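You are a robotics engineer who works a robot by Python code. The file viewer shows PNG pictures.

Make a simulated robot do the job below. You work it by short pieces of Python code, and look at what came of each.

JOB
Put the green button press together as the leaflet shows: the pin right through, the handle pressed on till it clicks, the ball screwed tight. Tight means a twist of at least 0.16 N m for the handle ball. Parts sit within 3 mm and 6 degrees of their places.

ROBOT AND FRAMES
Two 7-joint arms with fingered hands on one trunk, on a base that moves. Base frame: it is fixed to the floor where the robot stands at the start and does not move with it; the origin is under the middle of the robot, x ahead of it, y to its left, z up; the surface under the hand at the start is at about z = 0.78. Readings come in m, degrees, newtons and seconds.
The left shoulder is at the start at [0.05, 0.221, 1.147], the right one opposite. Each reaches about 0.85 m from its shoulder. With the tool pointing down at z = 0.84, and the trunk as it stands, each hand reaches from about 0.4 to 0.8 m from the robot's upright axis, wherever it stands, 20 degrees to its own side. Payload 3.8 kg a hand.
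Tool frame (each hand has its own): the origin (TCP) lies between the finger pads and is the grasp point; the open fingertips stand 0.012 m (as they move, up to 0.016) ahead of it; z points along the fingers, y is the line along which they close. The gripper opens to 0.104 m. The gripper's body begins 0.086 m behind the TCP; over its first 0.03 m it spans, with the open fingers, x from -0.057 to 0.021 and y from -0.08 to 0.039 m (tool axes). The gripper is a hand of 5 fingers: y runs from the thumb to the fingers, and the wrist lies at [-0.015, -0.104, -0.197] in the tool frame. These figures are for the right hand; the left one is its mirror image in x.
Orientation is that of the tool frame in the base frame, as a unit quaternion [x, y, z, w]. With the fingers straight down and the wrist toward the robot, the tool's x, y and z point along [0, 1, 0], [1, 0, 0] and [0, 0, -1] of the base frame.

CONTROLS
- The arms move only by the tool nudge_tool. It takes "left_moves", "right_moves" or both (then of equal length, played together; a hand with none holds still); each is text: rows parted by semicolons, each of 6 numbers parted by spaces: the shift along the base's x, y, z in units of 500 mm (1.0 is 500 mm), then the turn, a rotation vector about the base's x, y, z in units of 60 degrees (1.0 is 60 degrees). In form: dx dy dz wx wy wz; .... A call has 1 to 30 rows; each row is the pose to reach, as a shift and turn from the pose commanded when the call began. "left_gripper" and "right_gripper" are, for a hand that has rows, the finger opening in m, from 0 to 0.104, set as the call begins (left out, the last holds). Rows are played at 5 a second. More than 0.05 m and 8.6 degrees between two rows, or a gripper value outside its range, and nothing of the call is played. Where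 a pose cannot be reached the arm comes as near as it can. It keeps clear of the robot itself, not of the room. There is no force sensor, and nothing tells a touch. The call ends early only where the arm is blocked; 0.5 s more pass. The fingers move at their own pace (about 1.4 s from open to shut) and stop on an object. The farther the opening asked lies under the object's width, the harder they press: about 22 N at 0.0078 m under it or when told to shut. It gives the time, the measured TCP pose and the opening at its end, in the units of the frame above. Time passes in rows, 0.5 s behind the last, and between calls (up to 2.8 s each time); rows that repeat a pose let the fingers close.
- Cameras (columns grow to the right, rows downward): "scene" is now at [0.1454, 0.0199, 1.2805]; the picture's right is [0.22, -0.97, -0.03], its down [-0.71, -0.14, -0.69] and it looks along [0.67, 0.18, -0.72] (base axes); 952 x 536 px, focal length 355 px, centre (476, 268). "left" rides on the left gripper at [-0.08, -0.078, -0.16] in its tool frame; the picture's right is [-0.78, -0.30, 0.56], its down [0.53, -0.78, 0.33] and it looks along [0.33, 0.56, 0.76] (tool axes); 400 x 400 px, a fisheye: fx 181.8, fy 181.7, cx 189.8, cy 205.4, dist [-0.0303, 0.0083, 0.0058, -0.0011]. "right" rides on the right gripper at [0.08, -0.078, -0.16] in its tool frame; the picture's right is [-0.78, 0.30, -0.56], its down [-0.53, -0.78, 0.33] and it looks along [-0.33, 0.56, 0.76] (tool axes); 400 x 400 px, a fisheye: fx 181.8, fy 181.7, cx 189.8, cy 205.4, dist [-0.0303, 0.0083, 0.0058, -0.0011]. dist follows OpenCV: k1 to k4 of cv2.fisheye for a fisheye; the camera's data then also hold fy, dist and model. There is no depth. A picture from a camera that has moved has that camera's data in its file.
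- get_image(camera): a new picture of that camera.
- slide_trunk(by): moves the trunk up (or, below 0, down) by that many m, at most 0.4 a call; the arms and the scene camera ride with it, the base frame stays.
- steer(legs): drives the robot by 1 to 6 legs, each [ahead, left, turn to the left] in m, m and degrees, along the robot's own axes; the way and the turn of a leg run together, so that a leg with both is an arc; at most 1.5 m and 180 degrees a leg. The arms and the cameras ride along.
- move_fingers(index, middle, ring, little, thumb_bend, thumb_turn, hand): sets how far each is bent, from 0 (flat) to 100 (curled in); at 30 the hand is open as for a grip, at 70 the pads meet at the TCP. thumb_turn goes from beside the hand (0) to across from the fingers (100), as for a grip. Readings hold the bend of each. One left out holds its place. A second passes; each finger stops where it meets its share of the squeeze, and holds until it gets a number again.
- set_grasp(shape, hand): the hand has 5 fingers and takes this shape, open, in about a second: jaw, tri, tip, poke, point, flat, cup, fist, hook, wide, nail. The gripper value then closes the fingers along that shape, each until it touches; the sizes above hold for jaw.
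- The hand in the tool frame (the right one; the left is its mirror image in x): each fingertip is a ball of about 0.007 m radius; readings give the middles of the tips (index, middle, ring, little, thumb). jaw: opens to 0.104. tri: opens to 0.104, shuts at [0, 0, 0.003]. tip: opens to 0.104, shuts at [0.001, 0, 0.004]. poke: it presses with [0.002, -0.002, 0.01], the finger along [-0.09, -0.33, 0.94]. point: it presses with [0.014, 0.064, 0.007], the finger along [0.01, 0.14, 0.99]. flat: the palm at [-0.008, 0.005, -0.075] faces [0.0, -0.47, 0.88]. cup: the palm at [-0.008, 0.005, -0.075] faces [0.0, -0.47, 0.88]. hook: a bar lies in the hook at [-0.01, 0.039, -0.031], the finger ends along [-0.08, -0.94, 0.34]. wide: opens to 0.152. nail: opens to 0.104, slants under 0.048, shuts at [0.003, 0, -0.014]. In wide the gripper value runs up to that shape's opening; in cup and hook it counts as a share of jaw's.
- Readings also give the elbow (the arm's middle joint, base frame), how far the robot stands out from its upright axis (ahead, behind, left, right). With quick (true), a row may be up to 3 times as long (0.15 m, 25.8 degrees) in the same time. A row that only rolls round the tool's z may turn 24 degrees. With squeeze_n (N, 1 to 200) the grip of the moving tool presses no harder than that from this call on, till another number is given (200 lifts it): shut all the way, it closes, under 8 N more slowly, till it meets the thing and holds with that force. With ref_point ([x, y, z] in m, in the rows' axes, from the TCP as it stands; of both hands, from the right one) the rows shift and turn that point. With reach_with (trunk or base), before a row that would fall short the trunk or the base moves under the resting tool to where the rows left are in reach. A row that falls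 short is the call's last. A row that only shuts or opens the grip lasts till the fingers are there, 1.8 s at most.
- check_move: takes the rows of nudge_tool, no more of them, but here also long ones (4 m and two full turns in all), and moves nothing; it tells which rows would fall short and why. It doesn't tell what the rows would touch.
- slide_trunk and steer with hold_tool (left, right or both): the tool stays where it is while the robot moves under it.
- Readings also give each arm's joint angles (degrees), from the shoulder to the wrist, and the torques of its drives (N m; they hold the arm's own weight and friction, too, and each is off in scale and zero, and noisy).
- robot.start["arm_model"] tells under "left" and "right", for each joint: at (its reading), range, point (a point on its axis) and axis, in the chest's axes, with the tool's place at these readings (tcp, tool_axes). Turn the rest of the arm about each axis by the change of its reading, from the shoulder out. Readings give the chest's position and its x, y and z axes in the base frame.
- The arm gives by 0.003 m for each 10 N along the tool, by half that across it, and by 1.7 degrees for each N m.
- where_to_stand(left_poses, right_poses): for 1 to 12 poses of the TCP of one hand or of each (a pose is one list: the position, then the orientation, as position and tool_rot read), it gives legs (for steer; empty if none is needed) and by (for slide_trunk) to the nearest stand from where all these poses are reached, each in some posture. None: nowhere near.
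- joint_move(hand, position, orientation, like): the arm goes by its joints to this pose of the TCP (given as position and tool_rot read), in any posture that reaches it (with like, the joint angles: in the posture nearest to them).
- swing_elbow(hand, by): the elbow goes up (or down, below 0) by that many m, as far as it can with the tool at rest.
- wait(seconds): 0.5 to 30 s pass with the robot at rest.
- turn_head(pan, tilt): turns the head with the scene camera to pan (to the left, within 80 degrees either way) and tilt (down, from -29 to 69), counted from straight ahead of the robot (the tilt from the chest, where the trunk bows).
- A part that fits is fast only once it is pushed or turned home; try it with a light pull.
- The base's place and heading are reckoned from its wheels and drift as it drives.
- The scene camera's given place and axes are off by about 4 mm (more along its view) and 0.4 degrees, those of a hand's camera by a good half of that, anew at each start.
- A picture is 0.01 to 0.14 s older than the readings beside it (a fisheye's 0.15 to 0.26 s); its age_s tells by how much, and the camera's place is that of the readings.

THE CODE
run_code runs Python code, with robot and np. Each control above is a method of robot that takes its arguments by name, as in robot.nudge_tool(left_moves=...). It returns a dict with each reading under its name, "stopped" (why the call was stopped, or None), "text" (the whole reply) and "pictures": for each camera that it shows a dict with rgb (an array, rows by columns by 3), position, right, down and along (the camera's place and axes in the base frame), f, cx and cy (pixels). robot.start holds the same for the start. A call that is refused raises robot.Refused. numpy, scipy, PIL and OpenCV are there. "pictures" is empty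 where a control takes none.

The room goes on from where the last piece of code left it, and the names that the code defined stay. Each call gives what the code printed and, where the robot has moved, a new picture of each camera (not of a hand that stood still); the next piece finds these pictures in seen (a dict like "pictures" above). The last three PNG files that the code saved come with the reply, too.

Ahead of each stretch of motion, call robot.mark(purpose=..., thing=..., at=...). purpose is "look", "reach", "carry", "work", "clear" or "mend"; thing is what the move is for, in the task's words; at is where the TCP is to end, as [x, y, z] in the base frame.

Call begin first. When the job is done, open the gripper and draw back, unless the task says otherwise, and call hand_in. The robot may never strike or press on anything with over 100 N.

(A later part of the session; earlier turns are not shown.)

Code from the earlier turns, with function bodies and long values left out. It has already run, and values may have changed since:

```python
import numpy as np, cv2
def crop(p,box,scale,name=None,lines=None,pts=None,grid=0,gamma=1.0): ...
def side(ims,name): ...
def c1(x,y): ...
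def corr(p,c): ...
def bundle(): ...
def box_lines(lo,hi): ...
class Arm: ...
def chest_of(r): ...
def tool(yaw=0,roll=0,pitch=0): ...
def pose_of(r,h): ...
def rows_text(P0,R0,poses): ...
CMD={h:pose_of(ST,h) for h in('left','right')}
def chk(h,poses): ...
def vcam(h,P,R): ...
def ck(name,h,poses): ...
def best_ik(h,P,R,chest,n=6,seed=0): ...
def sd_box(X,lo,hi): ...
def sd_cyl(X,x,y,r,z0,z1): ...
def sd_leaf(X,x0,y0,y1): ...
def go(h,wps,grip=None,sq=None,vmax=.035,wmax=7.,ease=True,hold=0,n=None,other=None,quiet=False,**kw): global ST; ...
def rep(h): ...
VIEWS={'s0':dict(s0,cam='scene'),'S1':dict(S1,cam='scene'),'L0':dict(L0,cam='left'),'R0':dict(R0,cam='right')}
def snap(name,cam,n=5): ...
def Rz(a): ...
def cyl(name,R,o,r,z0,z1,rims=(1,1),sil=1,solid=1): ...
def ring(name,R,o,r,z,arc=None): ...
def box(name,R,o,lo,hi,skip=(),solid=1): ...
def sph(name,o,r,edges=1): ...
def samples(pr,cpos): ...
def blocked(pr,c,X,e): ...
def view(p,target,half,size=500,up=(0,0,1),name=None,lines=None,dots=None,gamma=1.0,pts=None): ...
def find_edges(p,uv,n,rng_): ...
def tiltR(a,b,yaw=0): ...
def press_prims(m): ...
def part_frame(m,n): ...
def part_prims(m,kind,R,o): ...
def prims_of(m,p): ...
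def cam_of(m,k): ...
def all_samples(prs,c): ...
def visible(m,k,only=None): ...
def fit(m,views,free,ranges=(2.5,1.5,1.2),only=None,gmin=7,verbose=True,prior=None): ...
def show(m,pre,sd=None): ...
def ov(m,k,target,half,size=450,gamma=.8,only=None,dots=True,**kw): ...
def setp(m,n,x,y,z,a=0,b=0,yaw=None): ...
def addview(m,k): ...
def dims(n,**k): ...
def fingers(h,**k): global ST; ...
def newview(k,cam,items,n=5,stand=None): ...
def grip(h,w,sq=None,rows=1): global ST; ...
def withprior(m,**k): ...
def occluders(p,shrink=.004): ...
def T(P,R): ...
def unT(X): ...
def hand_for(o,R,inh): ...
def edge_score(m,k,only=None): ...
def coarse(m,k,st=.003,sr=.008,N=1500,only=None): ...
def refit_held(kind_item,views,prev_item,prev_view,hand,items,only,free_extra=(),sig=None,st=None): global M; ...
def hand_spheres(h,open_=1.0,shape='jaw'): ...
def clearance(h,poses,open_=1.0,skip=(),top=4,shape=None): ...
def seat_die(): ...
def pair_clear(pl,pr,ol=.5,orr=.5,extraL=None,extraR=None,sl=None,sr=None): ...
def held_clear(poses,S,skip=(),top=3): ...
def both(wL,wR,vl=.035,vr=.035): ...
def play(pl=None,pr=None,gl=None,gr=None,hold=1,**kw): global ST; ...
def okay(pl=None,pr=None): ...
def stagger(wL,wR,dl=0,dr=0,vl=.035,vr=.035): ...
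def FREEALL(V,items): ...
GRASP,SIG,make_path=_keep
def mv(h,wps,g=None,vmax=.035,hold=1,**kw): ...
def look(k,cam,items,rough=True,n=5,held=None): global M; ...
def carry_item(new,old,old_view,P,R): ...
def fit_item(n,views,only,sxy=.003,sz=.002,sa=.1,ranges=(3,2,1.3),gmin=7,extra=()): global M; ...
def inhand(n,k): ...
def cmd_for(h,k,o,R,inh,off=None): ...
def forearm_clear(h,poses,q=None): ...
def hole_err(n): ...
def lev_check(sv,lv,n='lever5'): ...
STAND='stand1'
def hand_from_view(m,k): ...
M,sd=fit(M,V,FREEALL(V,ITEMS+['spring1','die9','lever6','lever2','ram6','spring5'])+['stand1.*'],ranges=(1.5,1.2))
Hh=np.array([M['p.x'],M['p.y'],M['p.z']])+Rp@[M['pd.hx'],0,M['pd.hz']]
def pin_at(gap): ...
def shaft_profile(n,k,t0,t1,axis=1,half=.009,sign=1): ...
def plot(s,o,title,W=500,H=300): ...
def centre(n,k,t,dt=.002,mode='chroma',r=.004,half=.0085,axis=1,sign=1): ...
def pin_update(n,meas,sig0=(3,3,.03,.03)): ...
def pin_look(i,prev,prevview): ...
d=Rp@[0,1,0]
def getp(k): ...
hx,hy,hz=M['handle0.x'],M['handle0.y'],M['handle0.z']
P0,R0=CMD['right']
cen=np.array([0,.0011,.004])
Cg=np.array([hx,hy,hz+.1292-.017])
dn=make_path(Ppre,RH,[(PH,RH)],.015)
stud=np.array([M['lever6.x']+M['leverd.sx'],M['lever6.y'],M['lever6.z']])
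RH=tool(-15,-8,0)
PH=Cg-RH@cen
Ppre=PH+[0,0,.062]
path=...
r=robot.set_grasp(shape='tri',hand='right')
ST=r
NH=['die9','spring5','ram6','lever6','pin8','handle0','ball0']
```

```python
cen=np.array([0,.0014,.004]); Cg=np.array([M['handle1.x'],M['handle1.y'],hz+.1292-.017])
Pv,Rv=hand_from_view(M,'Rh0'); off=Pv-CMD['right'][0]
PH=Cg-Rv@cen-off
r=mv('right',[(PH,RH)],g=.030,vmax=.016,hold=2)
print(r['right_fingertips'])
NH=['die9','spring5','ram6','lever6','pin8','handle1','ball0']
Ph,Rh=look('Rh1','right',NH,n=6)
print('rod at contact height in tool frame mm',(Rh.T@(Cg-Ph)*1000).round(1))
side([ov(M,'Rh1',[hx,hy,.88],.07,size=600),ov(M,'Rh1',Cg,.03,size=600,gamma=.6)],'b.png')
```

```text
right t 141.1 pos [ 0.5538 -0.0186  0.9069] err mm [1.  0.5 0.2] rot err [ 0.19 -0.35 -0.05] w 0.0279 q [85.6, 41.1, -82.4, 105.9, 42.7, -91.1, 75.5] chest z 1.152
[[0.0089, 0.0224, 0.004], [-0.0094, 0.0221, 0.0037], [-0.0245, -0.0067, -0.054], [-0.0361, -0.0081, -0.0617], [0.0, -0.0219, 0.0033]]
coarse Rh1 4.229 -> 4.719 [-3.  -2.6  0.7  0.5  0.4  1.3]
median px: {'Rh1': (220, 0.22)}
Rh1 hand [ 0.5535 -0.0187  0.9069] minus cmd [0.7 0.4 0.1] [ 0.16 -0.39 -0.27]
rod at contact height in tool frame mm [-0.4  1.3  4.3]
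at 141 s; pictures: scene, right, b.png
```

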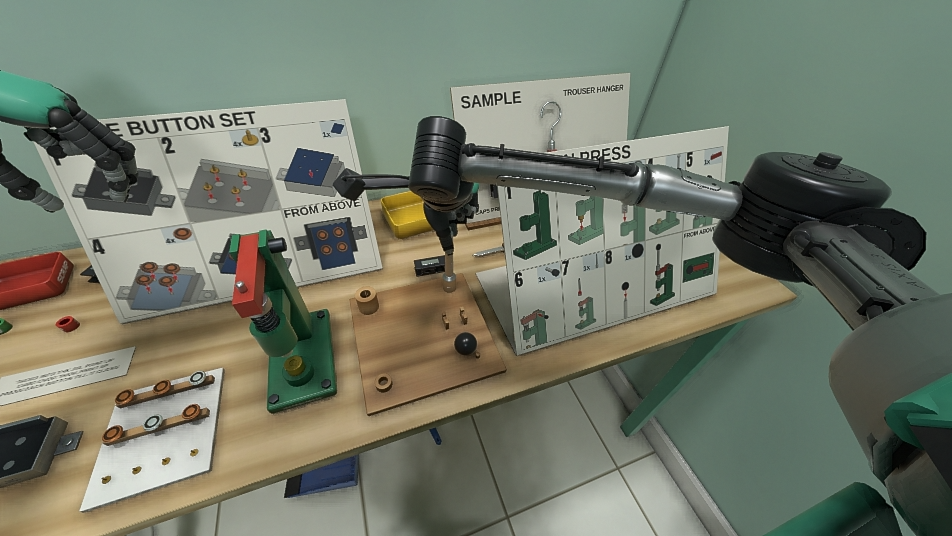

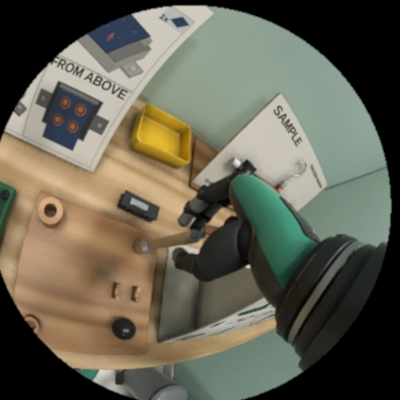

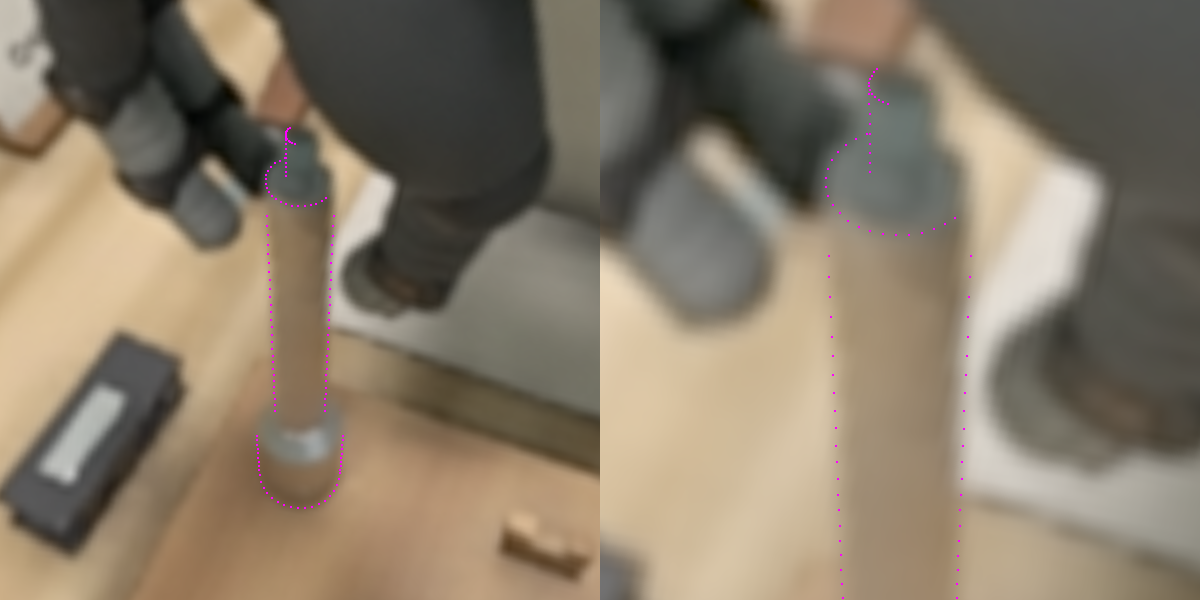

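```python
r=grip('right',0.0,sq=30,rows=2)
Ph,Rh=look('Rh2','right',[i for i in NH if i!='handle1'],n=6); look('Sh2','scene',[i for i in NH if i!='handle1'],rough=False,n=8)
setp(M,'handle2',M['handle1.x'],M['handle1.y'],M['handle1.z'],0,0)
for k in('Rh2','Sh2'): VIEWS[k]['items'].append('handle2'); VIEWS[k]['held']='handle2'
side([ov(M,'Rh2',[hx,hy,.87],.07,size=600),ov(M,'Sh2',[hx,hy,.86],.07,size=600)],'b.png')
```

```text
right t 143.7 pos [ 0.5537 -0.0182  0.9072] err mm [0.9 0.9 0.5] rot err [ 0.19 -0.35 -0.05] w 0.0019 q [85.6, 41.1, -82.4, 105.9, 42.8, -91.0, 75.6] chest z 1.152
  bend [70.0, 65.0, 100.0, 100.0, 73.0, 100.0] tips [[0.0106, 0.0072, 0.0039], [-0.0101, 0.0124, 0.0054], [-0.025, -0.004, -0.0657], [-0.0373, -0.0053, -0.0711], [0.0035, -0.0012, 0.0001]] tq [15.41, 1.66, 10.4, 1.37, -0.86, 0.05, -0.1] None
coarse Rh2 4.219 -> 5.482 [-2.6 -0.3  2.1  1.8 -0.2  1.3]
median px: {'Rh2': (106, 0.23)}
Rh2 hand [ 0.5537 -0.0186  0.9075] minus cmd [0.9 0.4 0.8] [ 0.27 -0.39 -0.27]
median px: {'Sh2': (767, 0.2)}
at 144 s; pictures: scene, right, b.png
```

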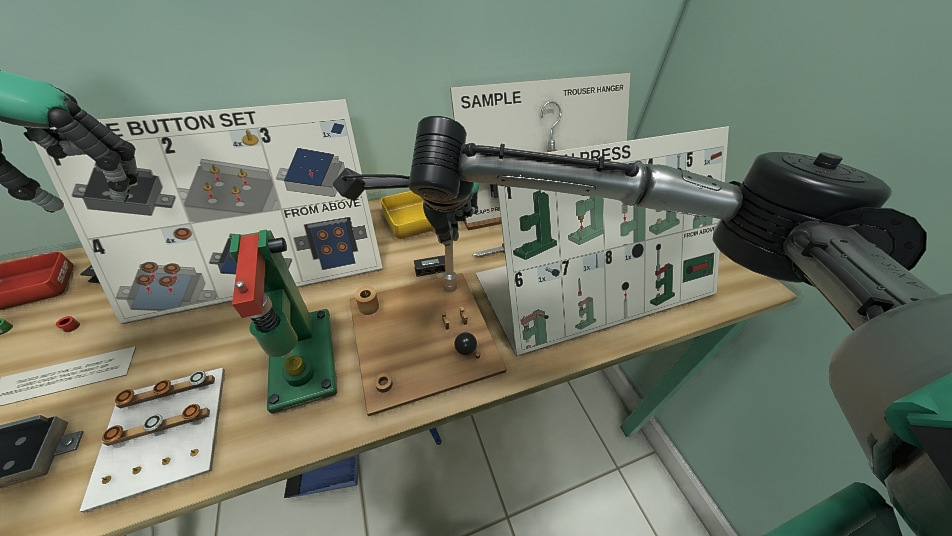

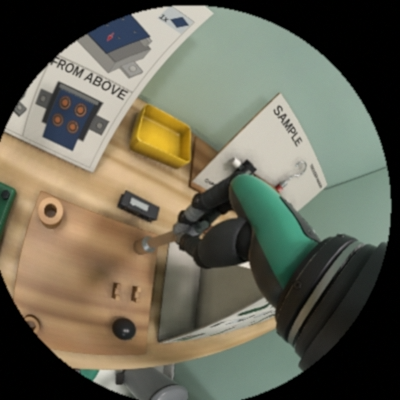

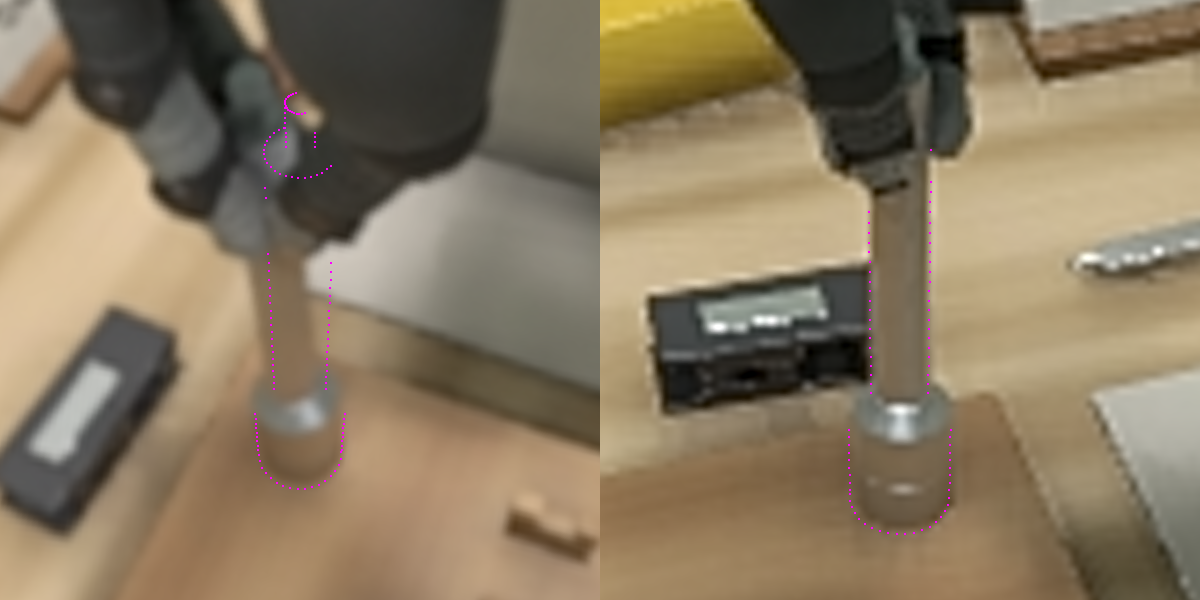

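```python
M['handle2.b']=np.radians(4)*.97; M['handle2.a']=np.radians(4)*.26; M['handled.rs']=.0064
fit_item('handle2',['Rh2','Sh2'],('socket','rod'),sxy=.004,sz=.002,sa=.1,gmin=3)
INHh=inhand('handle2','Rh2'); print(INHh.round(4))
o,Rq=unT(INHh)
for t in(.10,.112,.129,.141): print(t,((o+Rq@[0,0,t])*1000).round(1))
side([ov(M,'Rh2',[hx,hy,.87],.07,size=600),ov(M,'Sh2',[hx,hy,.86],.07,size=600)],'b.png')
side([ov(M,'Rh2',Cg,.03,size=600,gamma=.5,dots=False),ov(M,'Sh2',Cg,.03,size=600,gamma=.5,dots=False)],'a.png')
```

```text
median px: {'Rh2': (101, 0.44), 'Sh2': (74, 0.2)}
handle2 x=554.0(0.3) y=-20.6(0.3) z=791.7(0.5) a=0.9(0.3) b=4.9(0.2)
[[ 0.2728  0.954  -0.1245  0.0136]
 [ 0.9605 -0.2626  0.092   0.0001]
 [ 0.055  -0.1447 -0.988   0.115 ]
 [ 0.      0.      0.      1.    ]]
0.1 [ 1.1  9.3 16.2]
0.112 [-0.4 10.4  4.3]
0.129 [ -2.5  12.  -12.4]
0.141 [ -4.   13.1 -24.3]
at 144 s; pictures: b.png, a.png
```

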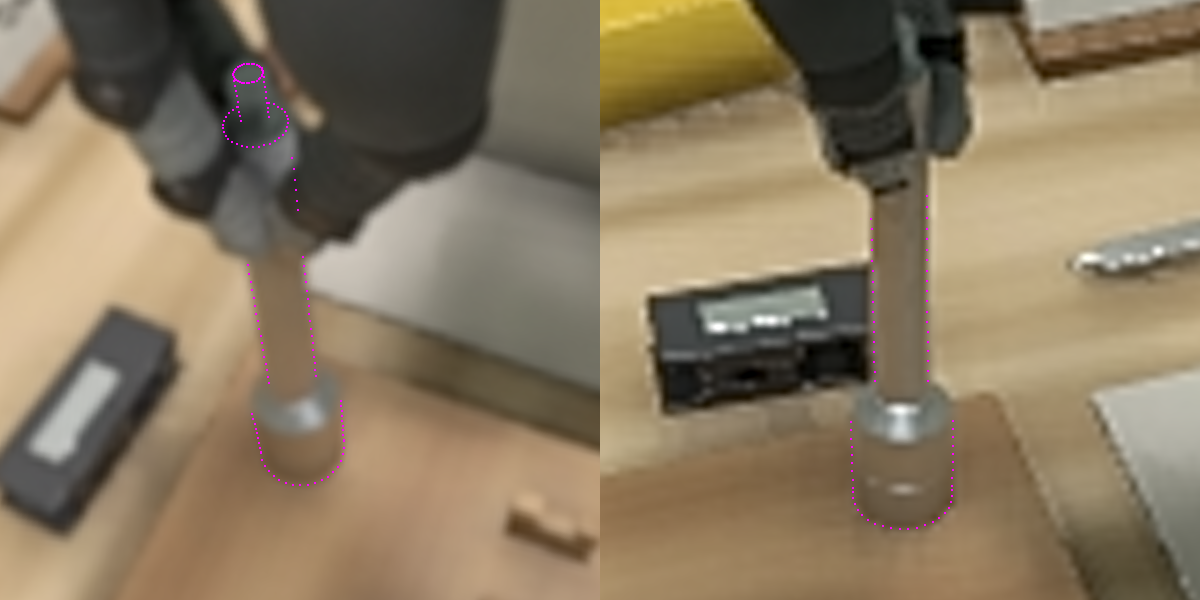

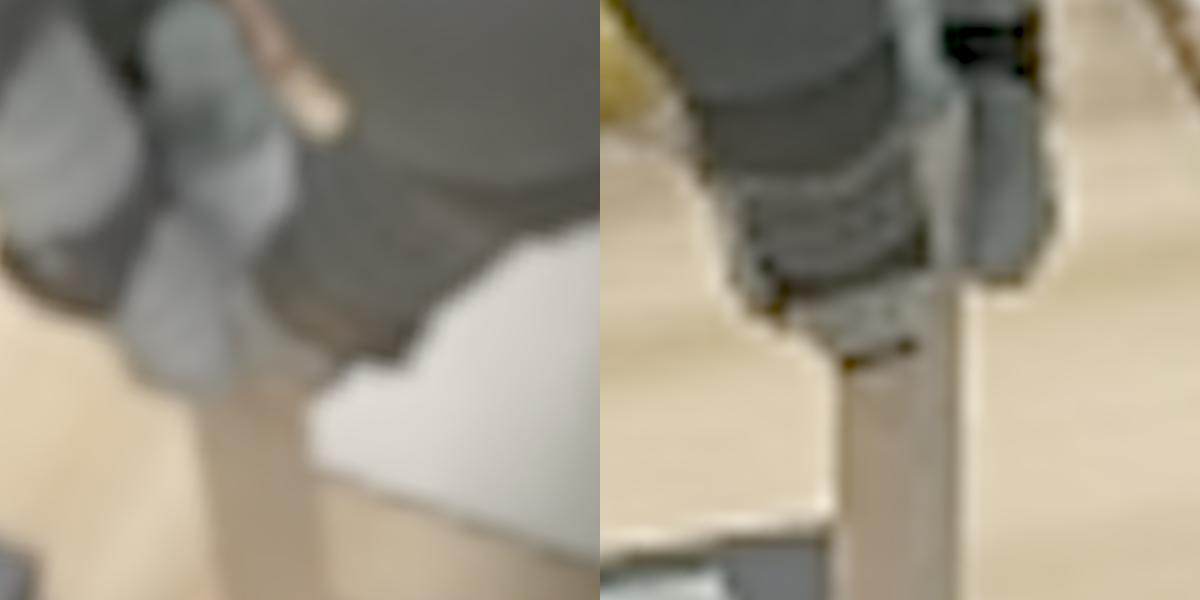

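```python
def hand_for_handle(o,yaw,inh,k):
    """cmd pose that stands the held handle upright at o with the hand's heading yaw"""
    best=None
    for a in np.radians(np.arange(-180,180,.25)):
        R_=Rz(a)@inh[:3,:3].T; y=np.degrees(np.arctan2(R_[1,1],R_[0,1])); e=abs((y-yaw+180)%360-180)
        if best is None or e<best[0]: best=(e,a)
    return cmd_for('right',k,o,Rz(best[1]),inh)
P0,R0=CMD['right']
Pl,Rl=hand_for_handle([hx-.002,hy+.008,hz+.045],-15,INHh,'Rh2')
print(Pl,Rl.round(3))
path=make_path(P0,R0,[(P0+[0,0,.010],R0,.006),(Pl,Rl,.014)])
print(len(path),clearance('right',path,open_=.05,shape='tri',skip=('handle',)))
Pa,Ra=hand_for_handle(stud+[0,0,.023],5,INHh,'Rh2')
robot.mark(purpose='carry',thing='handle',at=list(map(float,Pa-[0,0,.012])))
r=play(pr=path,hold=2)
print(r['right_fingertips'],r['right_joint torques'])
NB=['die9','spring5','ram6','lever6','pin8','ball0']
Ph,Rh=look('Rh3','right',NB,n=6,held='handle3'); look('Sh3','scene',NB,rough=False,n=8,held='handle3')
carry_item('handle3','handle2','Rh2',Ph,Rh); show(M,['handle3'])
for k in('Rh3','Sh3'): VIEWS[k]['items'].append('handle3')
side([ov(M,'Rh3',[hx,hy,.91],.07,size=600),ov(M,'Sh3',[hx,hy,.90],.07,size=600)],'b.png')
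```

```text
[ 0.5416 -0.0087  0.95  ] [[ 0.264  0.963  0.049]
 [ 0.956 -0.254 -0.149]
 [-0.131  0.087 -0.988]]
7 [('leaf', 18, 4), ('pin', 98, 0), ('tray', 108, 0), ('column', 111, 0)]
right t 145.7 pos [ 0.542  -0.0087  0.9519] err mm [0.4 0.  1.9] rot err [-0.06 -0.02  0.01] w 0.0 q [89.4, 41.6, -81.4, 112.1, 42.2, -95.9, 78.0] chest z 1.1512
[[0.0123, 0.0061, 0.0034], [-0.0089, 0.0071, 0.0049], [-0.025, -0.004, -0.0657], [-0.0373, -0.0053, -0.0711], [0.004, 0.0011, -0.0001]] [16.28, -0.13, 10.96, 1.54, -0.96, 0.21, -0.04]
coarse Rh3 5.327 -> 5.453 [-1.4 -0.2  3.1  0.3 -1.  -0.3]
median px: {'Rh3': (113, 0.26)}
Rh3 hand [ 0.5419 -0.0087  0.9509] minus cmd [ 0.4 -0.   0.9] [ 0.08 -0.06 -0.07]
median px: {'Sh3': (760, 0.18)}
handle3 x=551.4 y=-12.8 z=835.6 a=-0.2 b=0.3
at 146 s; pictures: scene, right, b.png
```

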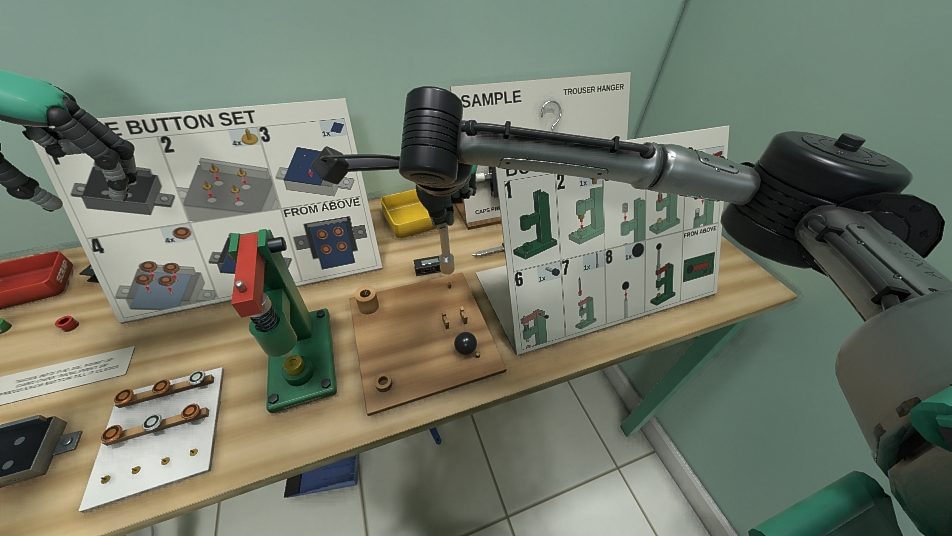

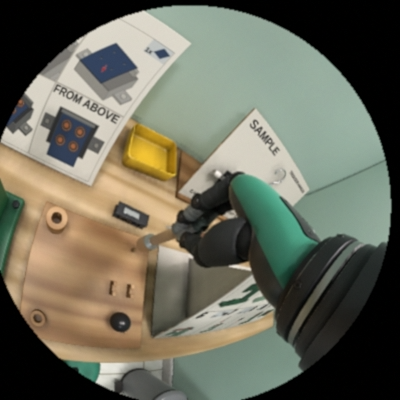

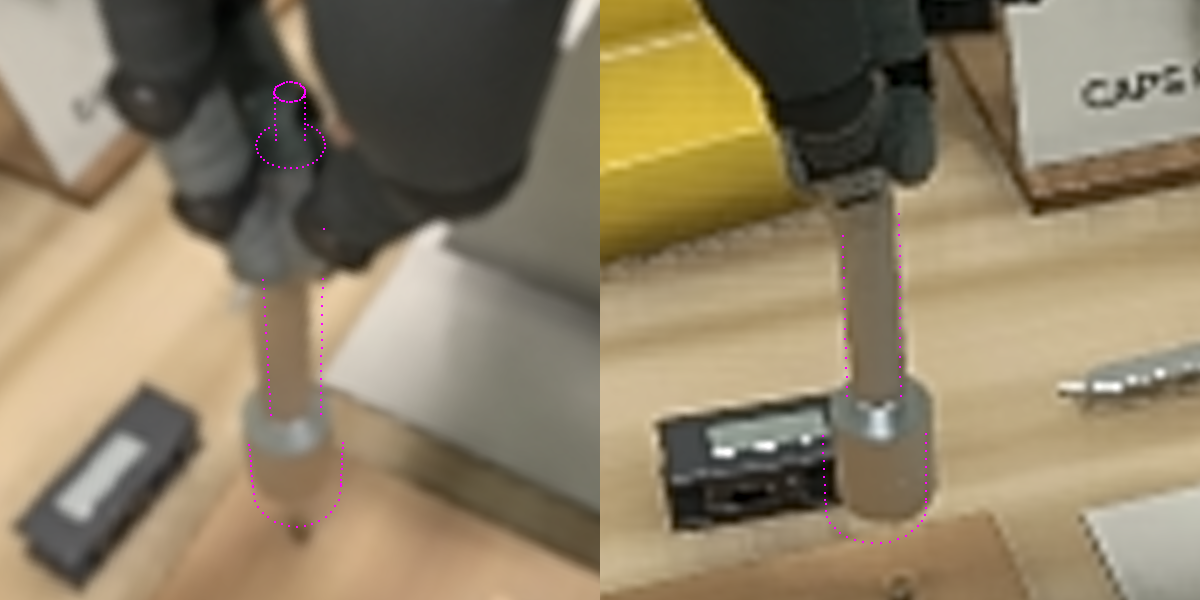

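```python
M['handle3.x']+=.006; M['handle3.y']-=.002
fit_item('handle3',['Rh3','Sh3'],('socket','rod'),sxy=.006,sz=.003,sa=.1,gmin=3,ranges=(4,3,2,1.3))
INHh=inhand('handle3','Rh3'); print(INHh.round(4))
o,Rq=unT(INHh)
for t in(.10,.112,.129,.141): print(t,((o+Rq@[0,0,t])*1000).round(1))
newview('Rh3b','right',NB,6,stand=STAND)
side([ov(M,'Rh3',[hx,hy,.91],.07,size=600),ov(M,'Sh3',[hx,hy,.90],.07,size=600)],'b.png')
side([crop(getp(k),(160,195,220,255),8,gamma=.5) for k in('Rh2','Rh3','Rh3b')],'a.png')
```

```text
median px: {'Rh3': (100, 0.33), 'Sh3': (69, 0.18)}
handle3 x=556.6(0.4) y=-17.4(0.3) z=836.8(0.6) a=-3.7(0.3) b=-1.0(0.3)
[[ 0.2633  0.9619 -0.0731  0.0104]
 [ 0.9641 -0.2598  0.0543  0.0064]
 [ 0.0332 -0.0847 -0.9959  0.1148]
 [ 0.      0.      0.      1.    ]]
0.1 [ 3.1 11.8 15.2]
0.112 [ 2.2 12.5  3.2]
0.129 [  1.   13.4 -13.7]
0.141 [  0.1  14.1 -25.6]
at 146 s; pictures: b.png, a.png
```

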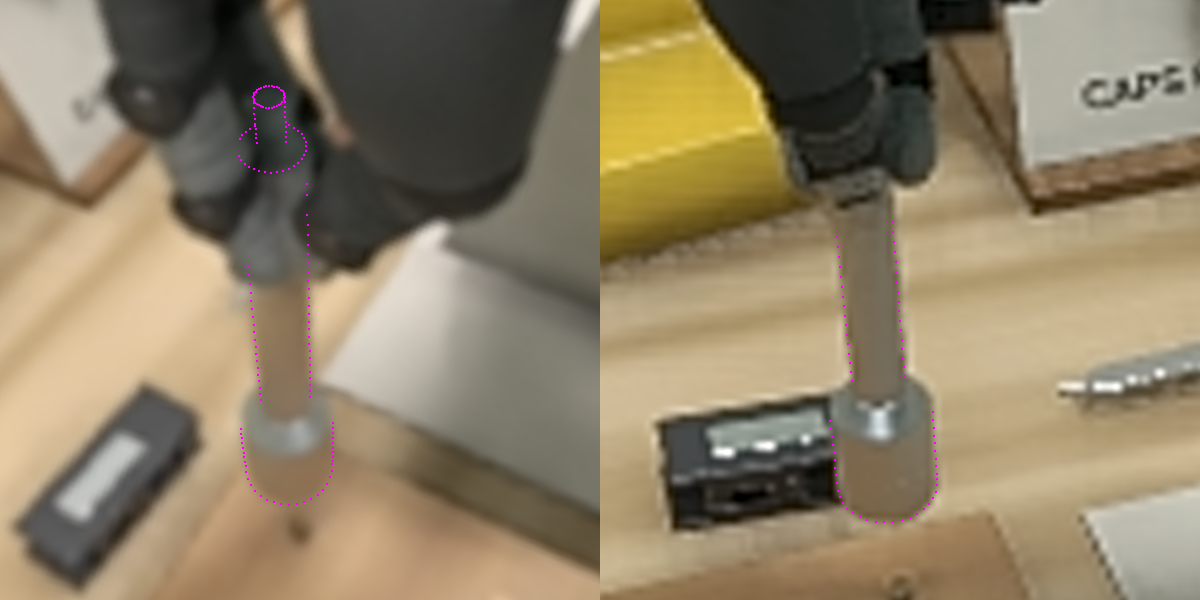

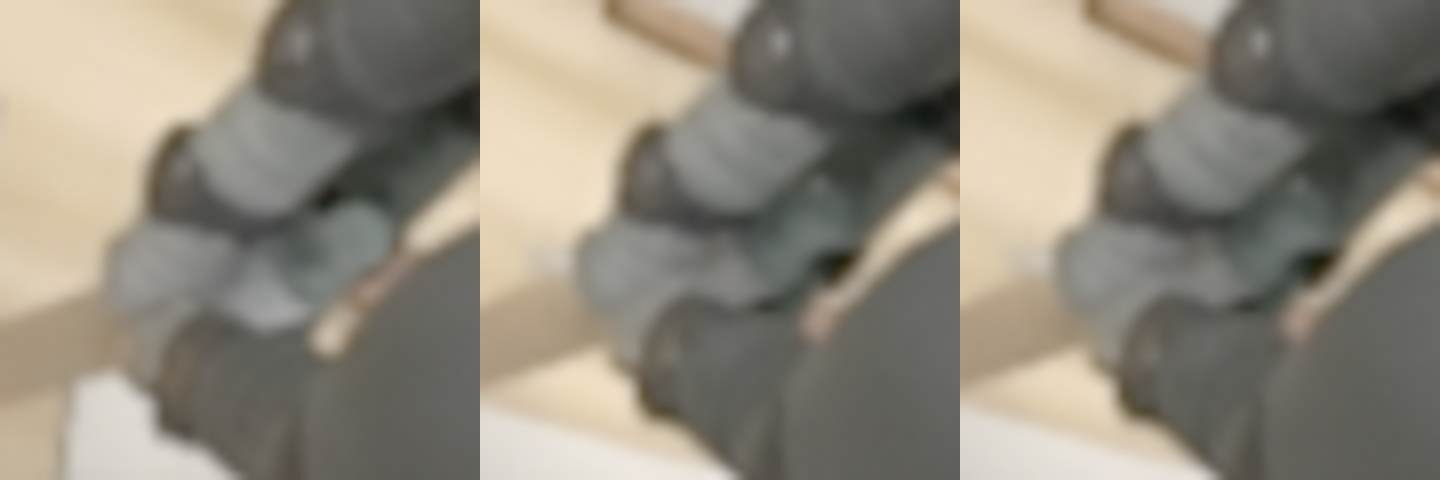

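```python
P0,R0=CMD['right']
def handle_spheres(inh):
    o,Rq=unT(inh)
    return np.array([[*(o+Rq@[0,0,t]),r_] for t,r_ in[(.006,.0139),(.02,.0139)]+[(t,.007) for t in np.arange(.035,.14,.01)]])
HS=handle_spheres(INHh)
w1=hand_for_handle([.540,.02,.915],-10,INHh,'Rh3'); w2=hand_for_handle([.480,.13,1.012],0,INHh,'Rh3'); w3=hand_for_handle(stud+[0,0,.022],5,INHh,'Rh3')
path=make_path(P0,R0,[(*w1,.022),(*w2,.028),(*w3,.022)])
print(len(path),w3[0],w3[1].round(3))
print(clearance('right',path,open_=.05,shape='tri',skip=('handle',)),held_clear(path,HS,skip=('handle',)),forearm_clear('right',path))
print('hands',pair_clear([CMD['left']]*len(path),path,ol=.4,orr=.05))
print('open hands',pair_clear([CMD['left']],[path[-1]],ol=.4,orr=.6))
okay(pr=path)
```

```text
17 [0.4363 0.2321 1.1251] [[-0.083  0.995  0.06 ]
 [ 0.994  0.087 -0.07 ]
 [-0.075  0.054 -0.996]]
[('leaf', 24, 0), ('lever', 113, 16), ('column', 134, 0), ('pin', 142, 0)] [('lever', 2, 16), ('spring', 38, 16), ('column', 50, 13)] (np.float64(0.1), 'leaf', 0, array([ 90.,  42., -81., 112.,  43., -96.,  77.]))
hands (122, 16)
open hands (113, 0)
every row is in reach
at 146 s; pictures: scene
```

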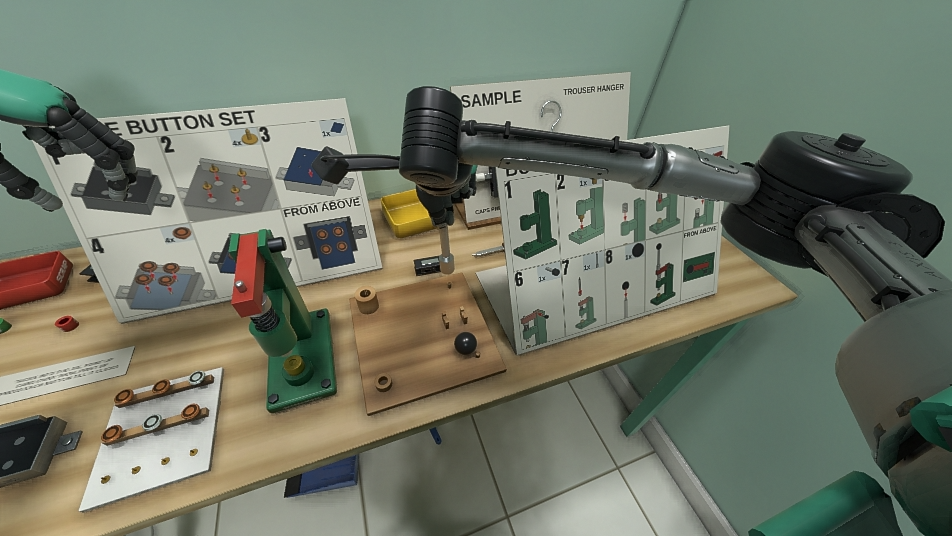

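```python
w2=hand_for_handle([.480,.13,1.018],0,INHh,'Rh3'); w3=hand_for_handle(stud+[0,0,.024],5,INHh,'Rh3')
path=make_path(P0,R0,[(*w1,.022),(*w2,.028),(*w3,.022)])
r=play(pr=path,hold=2)
print(r['right_fingertips'],r['right_joint torques'])
def hlook(i,prev,prevview):
    n='handle%d'%i; r_,s_,l_='Rh%d'%i,'Sh%d'%i,'Lh%d'%i
    Ph,Rh=look(r_,'right',NB,held=n,n=6); look(s_,'scene',NB,rough=False,held=n,n=8); look(l_,'left',NB,held=n,n=8)
    carry_item(n,prev,prevview,Ph,Rh); show(M,[n])
    for k in(r_,s_,l_): VIEWS[k]['items'].append(n)
    return n,r_,s_,l_
n,r_,s_,l_=hlook(4,'handle3','Rh3')
side([ov(M,k,stud+[0,0,.05],.08,size=480) for k in(r_,s_,l_)],'a.png')
side([crop(getp(k),(160,195,220,255),8,gamma=.5) for k in('Rh3','Rh4')],'b.png')
```

```text
right t 149.6 pos [0.4366 0.2321 1.1281] err mm [ 0.3 -0.   1. ] rot err [-0.07  0.01  0.06] w 0.0 q [120.5, 7.7, -80.2, 98.5, 73.2, -99.7, 81.5] chest z 1.1491
[[0.0116, 0.0069, 0.004], [-0.0089, 0.0071, 0.0049], [-0.025, -0.004, -0.0657], [-0.0373, -0.0053, -0.0711], [0.004, 0.0011, -0.0001]] [14.94, 4.84, 10.1, -1.61, -0.97, 0.2, 0.07]
coarse Rh4 4.183 -> 4.313 [ 0.6 -1.7  0.8 -0.1  0.7  1.9]
median px: {'Rh4': (617, 0.32)}
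Rh4 hand [0.4363 0.2319 1.1285] minus cmd [-0.1 -0.3  1.4] [ 0.03 -0.01 -0.09]
median px: {'Sh4': (758, 0.2)}
coarse Lh4 4.298 -> 4.331 [ 0.5 -0.9  0.2 -0.8  0.7 -1.1]
median px: {'Lh4': (600, 0.3)}
Lh4 hand [0.5796 0.3726 1.0509] minus cmd [ 0.4 -0.6  0.9] [-0.14  0.04  0.03]
handle4 x=448.7 y=234.8 z=1013.8 a=-0.1 b=0.0
at 150 s; pictures: scene, right, a.png, b.png
```

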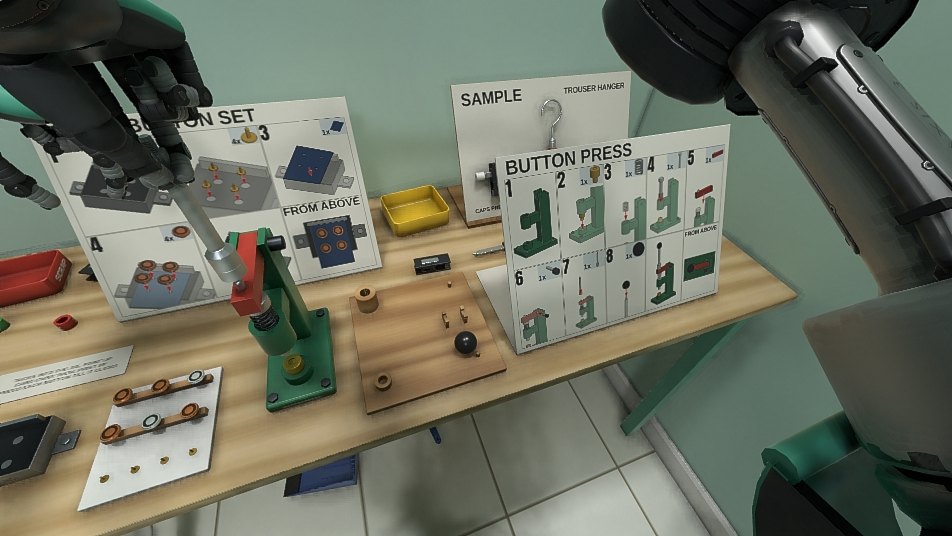

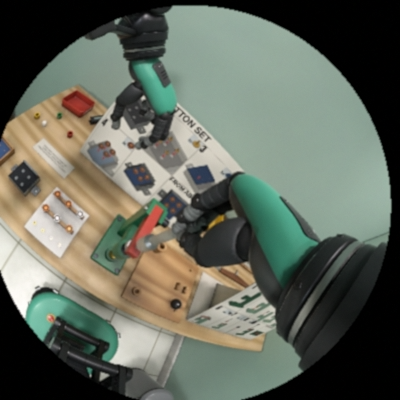

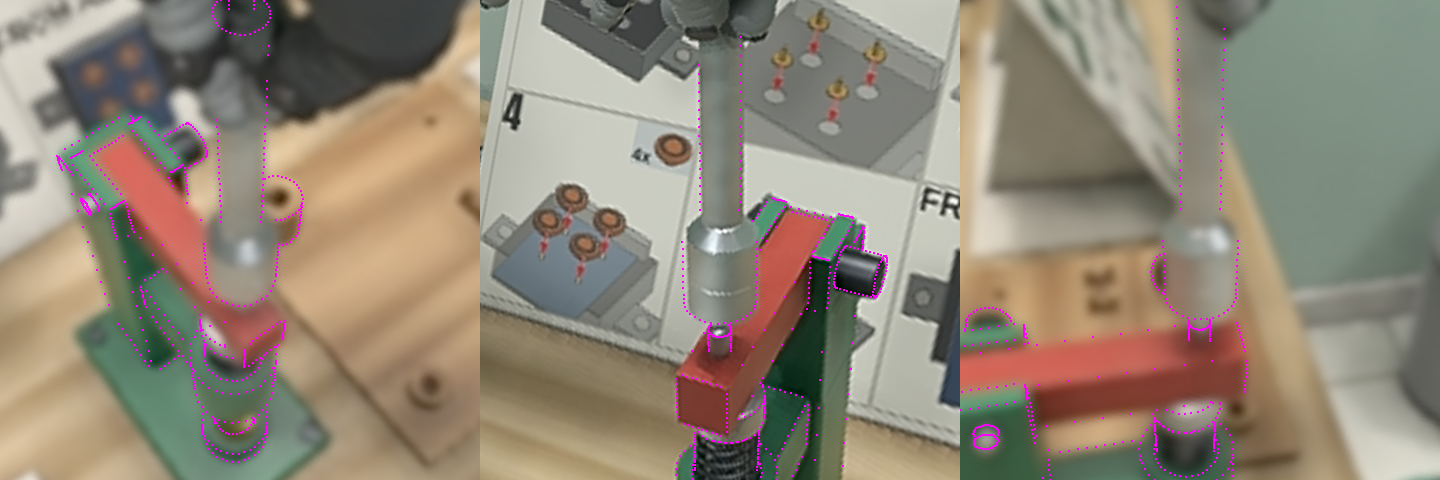

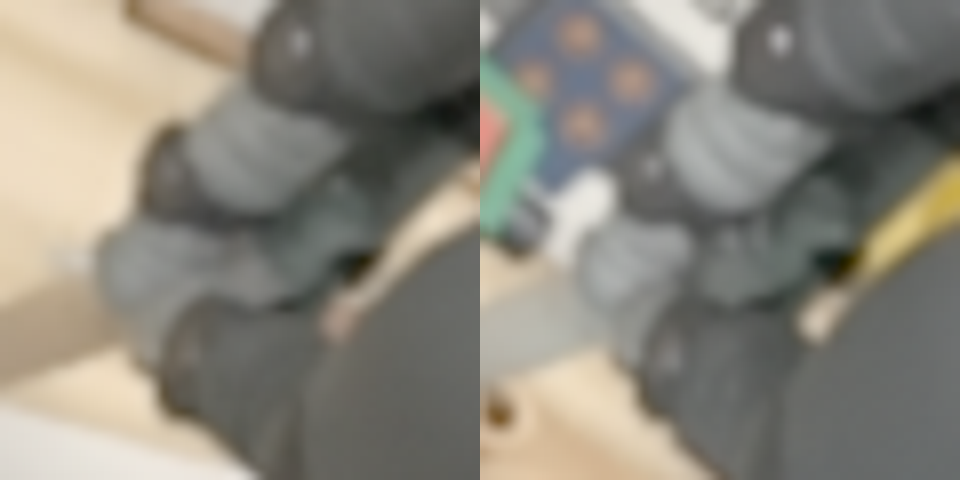

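```python
setp(M,'lever7',M['lever6.x'],M['lever6.y'],M['lever6.z'],M['lever6.a'],M['lever6.b'],yaw=M['lever6.yaw'])
KS=['Sh0','Lh0','Sh3','Sh4','Lh4','Rh4']
for k in KS: VIEWS[k]['items']=[i if i!='lever6' else 'lever7' for i in VIEWS[k]['items']]
NB=['die9','spring5','ram6','lever7','pin8','ball0']
fit_item('lever7',KS,('lever','stud'),sxy=.001,sz=.001,sa=.02,gmin=4,ranges=(1.8,1.2))
Rq,oq=part_frame(M,'lever7'); stud=oq+Rq@[M['leverd.sx'],0,0]; print('stud',stud,'hole err',hole_err('lever7'))
fit_item('handle4',['Rh4','Sh4','Lh4'],('socket','rod'),sxy=.003,sz=.002,sa=.05,gmin=2.5,ranges=(2.5,1.8,1.2))
side([ov(M,k,stud+[0,0,.025],.035,size=480) for k in('Rh4','Sh4','Lh4')],'a.png')
side([ov(M,k,stud+[0,0,.025],.035,size=480,dots=False) for k in('Rh4','Sh4','Lh4')],'b.png')
side([ov(M,k,stud+[0,0,.09],.06,size=480) for k in('Rh4','Sh4','Lh4')],'c.png')
```

```text
median px: {'Sh0': (122, 0.21), 'Lh0': (103, 0.39), 'Sh3': (121, 0.19), 'Sh4': (109, 0.23), 'Lh4': (82, 0.31), 'Rh4': (60, 0.2)}
lever7 x=487.8(0.1) y=235.1(0.1) z=989.9(0.2) a=-0.4(0.3) b=-0.8(0.2) yaw=0.1(0.1)
stud [0.4489 0.2351 0.9894] hole err [0.04 0.31 0.84]
median px: {'Rh4': (96, 0.32), 'Sh4': (94, 0.51), 'Lh4': (92, 0.42)}
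handle4 x=448.9(0.2) y=234.2(0.2) z=1013.0(0.2) a=-0.2(0.1) b=0.4(0.2)
at 150 s; pictures: a.png, b.png, c.png
```

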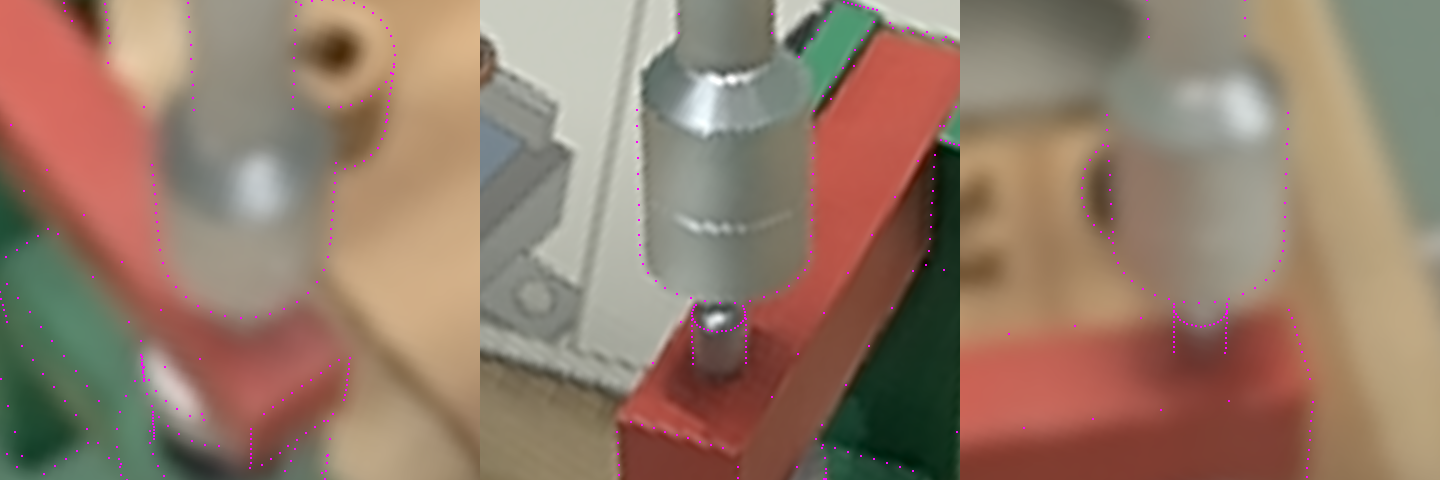

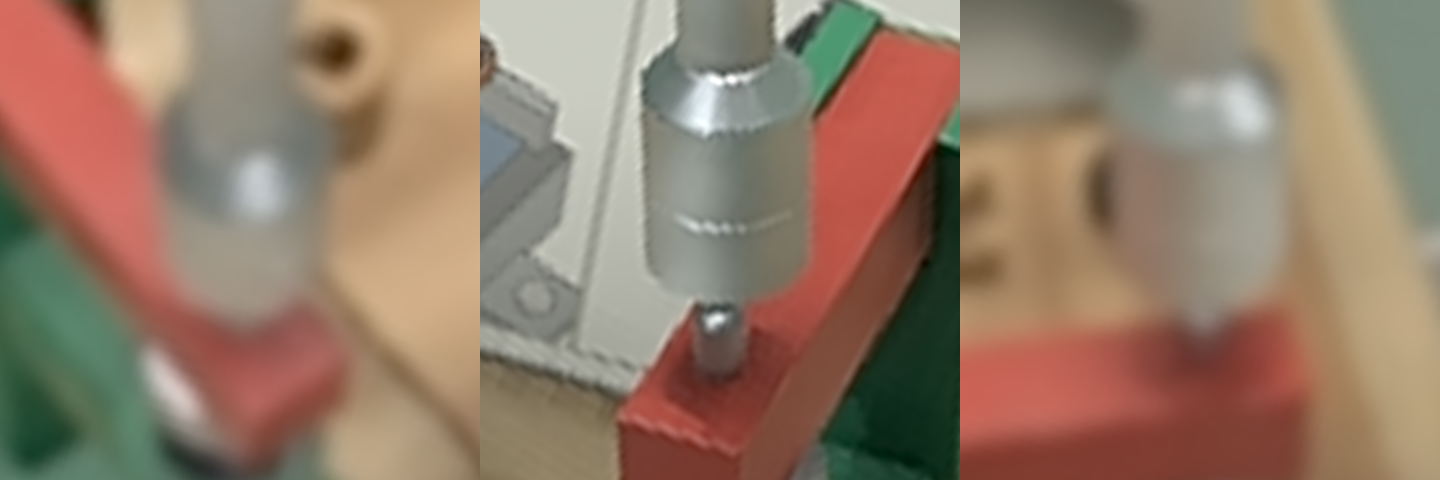

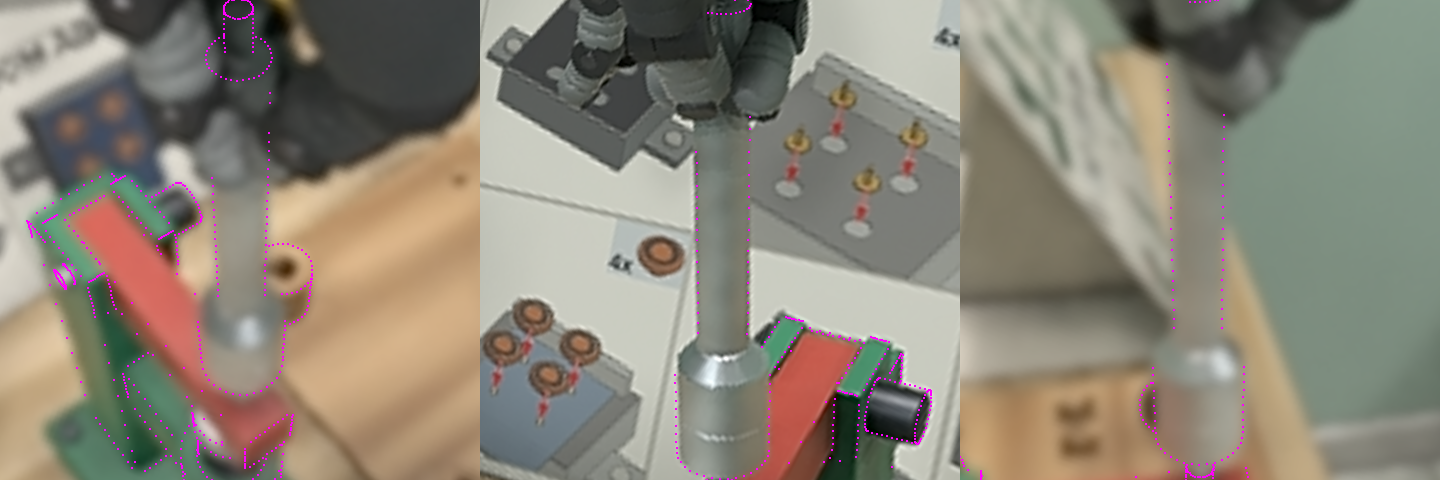

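```python
P0,R0=CMD['right']
INHh=inhand('handle4','Rh4')
c=np.array([-.0002,.0011,0])
path=[(P0+c*f+[0,0,-s],R0) for f,s in((.7,.002),(1,.005),(1,.008),(1,.010),(1,.012),(1,.0135),(1,.015),(1,.0165))]
r=play(pr=path,hold=2)
print(r['right_fingertips'],r['right_joint torques'])
n,r_,s_,l_=hlook(5,'handle4','Rh4')
fit_item(n,[r_,s_,l_],('socket','rod'),sxy=.003,sz=.002,sa=.05,gmin=2.5,ranges=(2.5,1.8,1.2))
side([ov(M,k,stud+[0,0,.02],.035,size=480) for k in(r_,s_,l_)],'a.png')
side([ov(M,k,stud+[0,0,.02],.035,size=480,dots=False) for k in(r_,s_,l_)],'b.png')
```

```text
right t 152.0 pos [0.4369 0.2331 1.1135] err mm [ 0.8 -0.1  2.9] rot err [ 0.01 -0.06  0.07] w 0.0 q [119.1, 7.8, -81.3, 99.9, 71.8, -98.9, 82.9] chest z 1.1491
[[0.0116, 0.0069, 0.004], [-0.0089, 0.0071, 0.0049], [-0.025, -0.004, -0.0657], [-0.0373, -0.0053, -0.0711], [0.004, 0.0011, -0.0001]] [14.32, 3.04, 10.24, -1.99, -0.96, 0.2, -0.04]
coarse Rh5 4.226 -> 4.24 [-0.9  0.5  0.5 -0.4  0.9  1.1]
median px: {'Rh5': (634, 0.3)}
Rh5 hand [0.4364 0.2331 1.1124] minus cmd [ 0.3 -0.1  1.7] [ 0.12  0.03 -0.12]
median px: {'Sh5': (746, 0.19)}
coarse Lh5 4.201 -> 4.237 [ 0.6 -0.5 -0.1 -0.7  0.8 -1.5]
median px: {'Lh5': (572, 0.31)}
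Lh5 hand [0.5797 0.3725 1.0511] minus cmd [ 0.5 -0.7  1.1] [-0.12  0.07  0.04]
handle5 x=449.0 y=235.6 z=996.9 a=-0.1 b=0.5
median px: {'Rh5': (95, 0.26), 'Sh5': (91, 0.36), 'Lh5': (88, 0.22)}
handle5 x=449.1(0.2) y=235.3(0.2) z=997.0(0.2) a=-0.2(0.1) b=0.3(0.2)
at 152 s; pictures: scene, right, a.png, b.png
```

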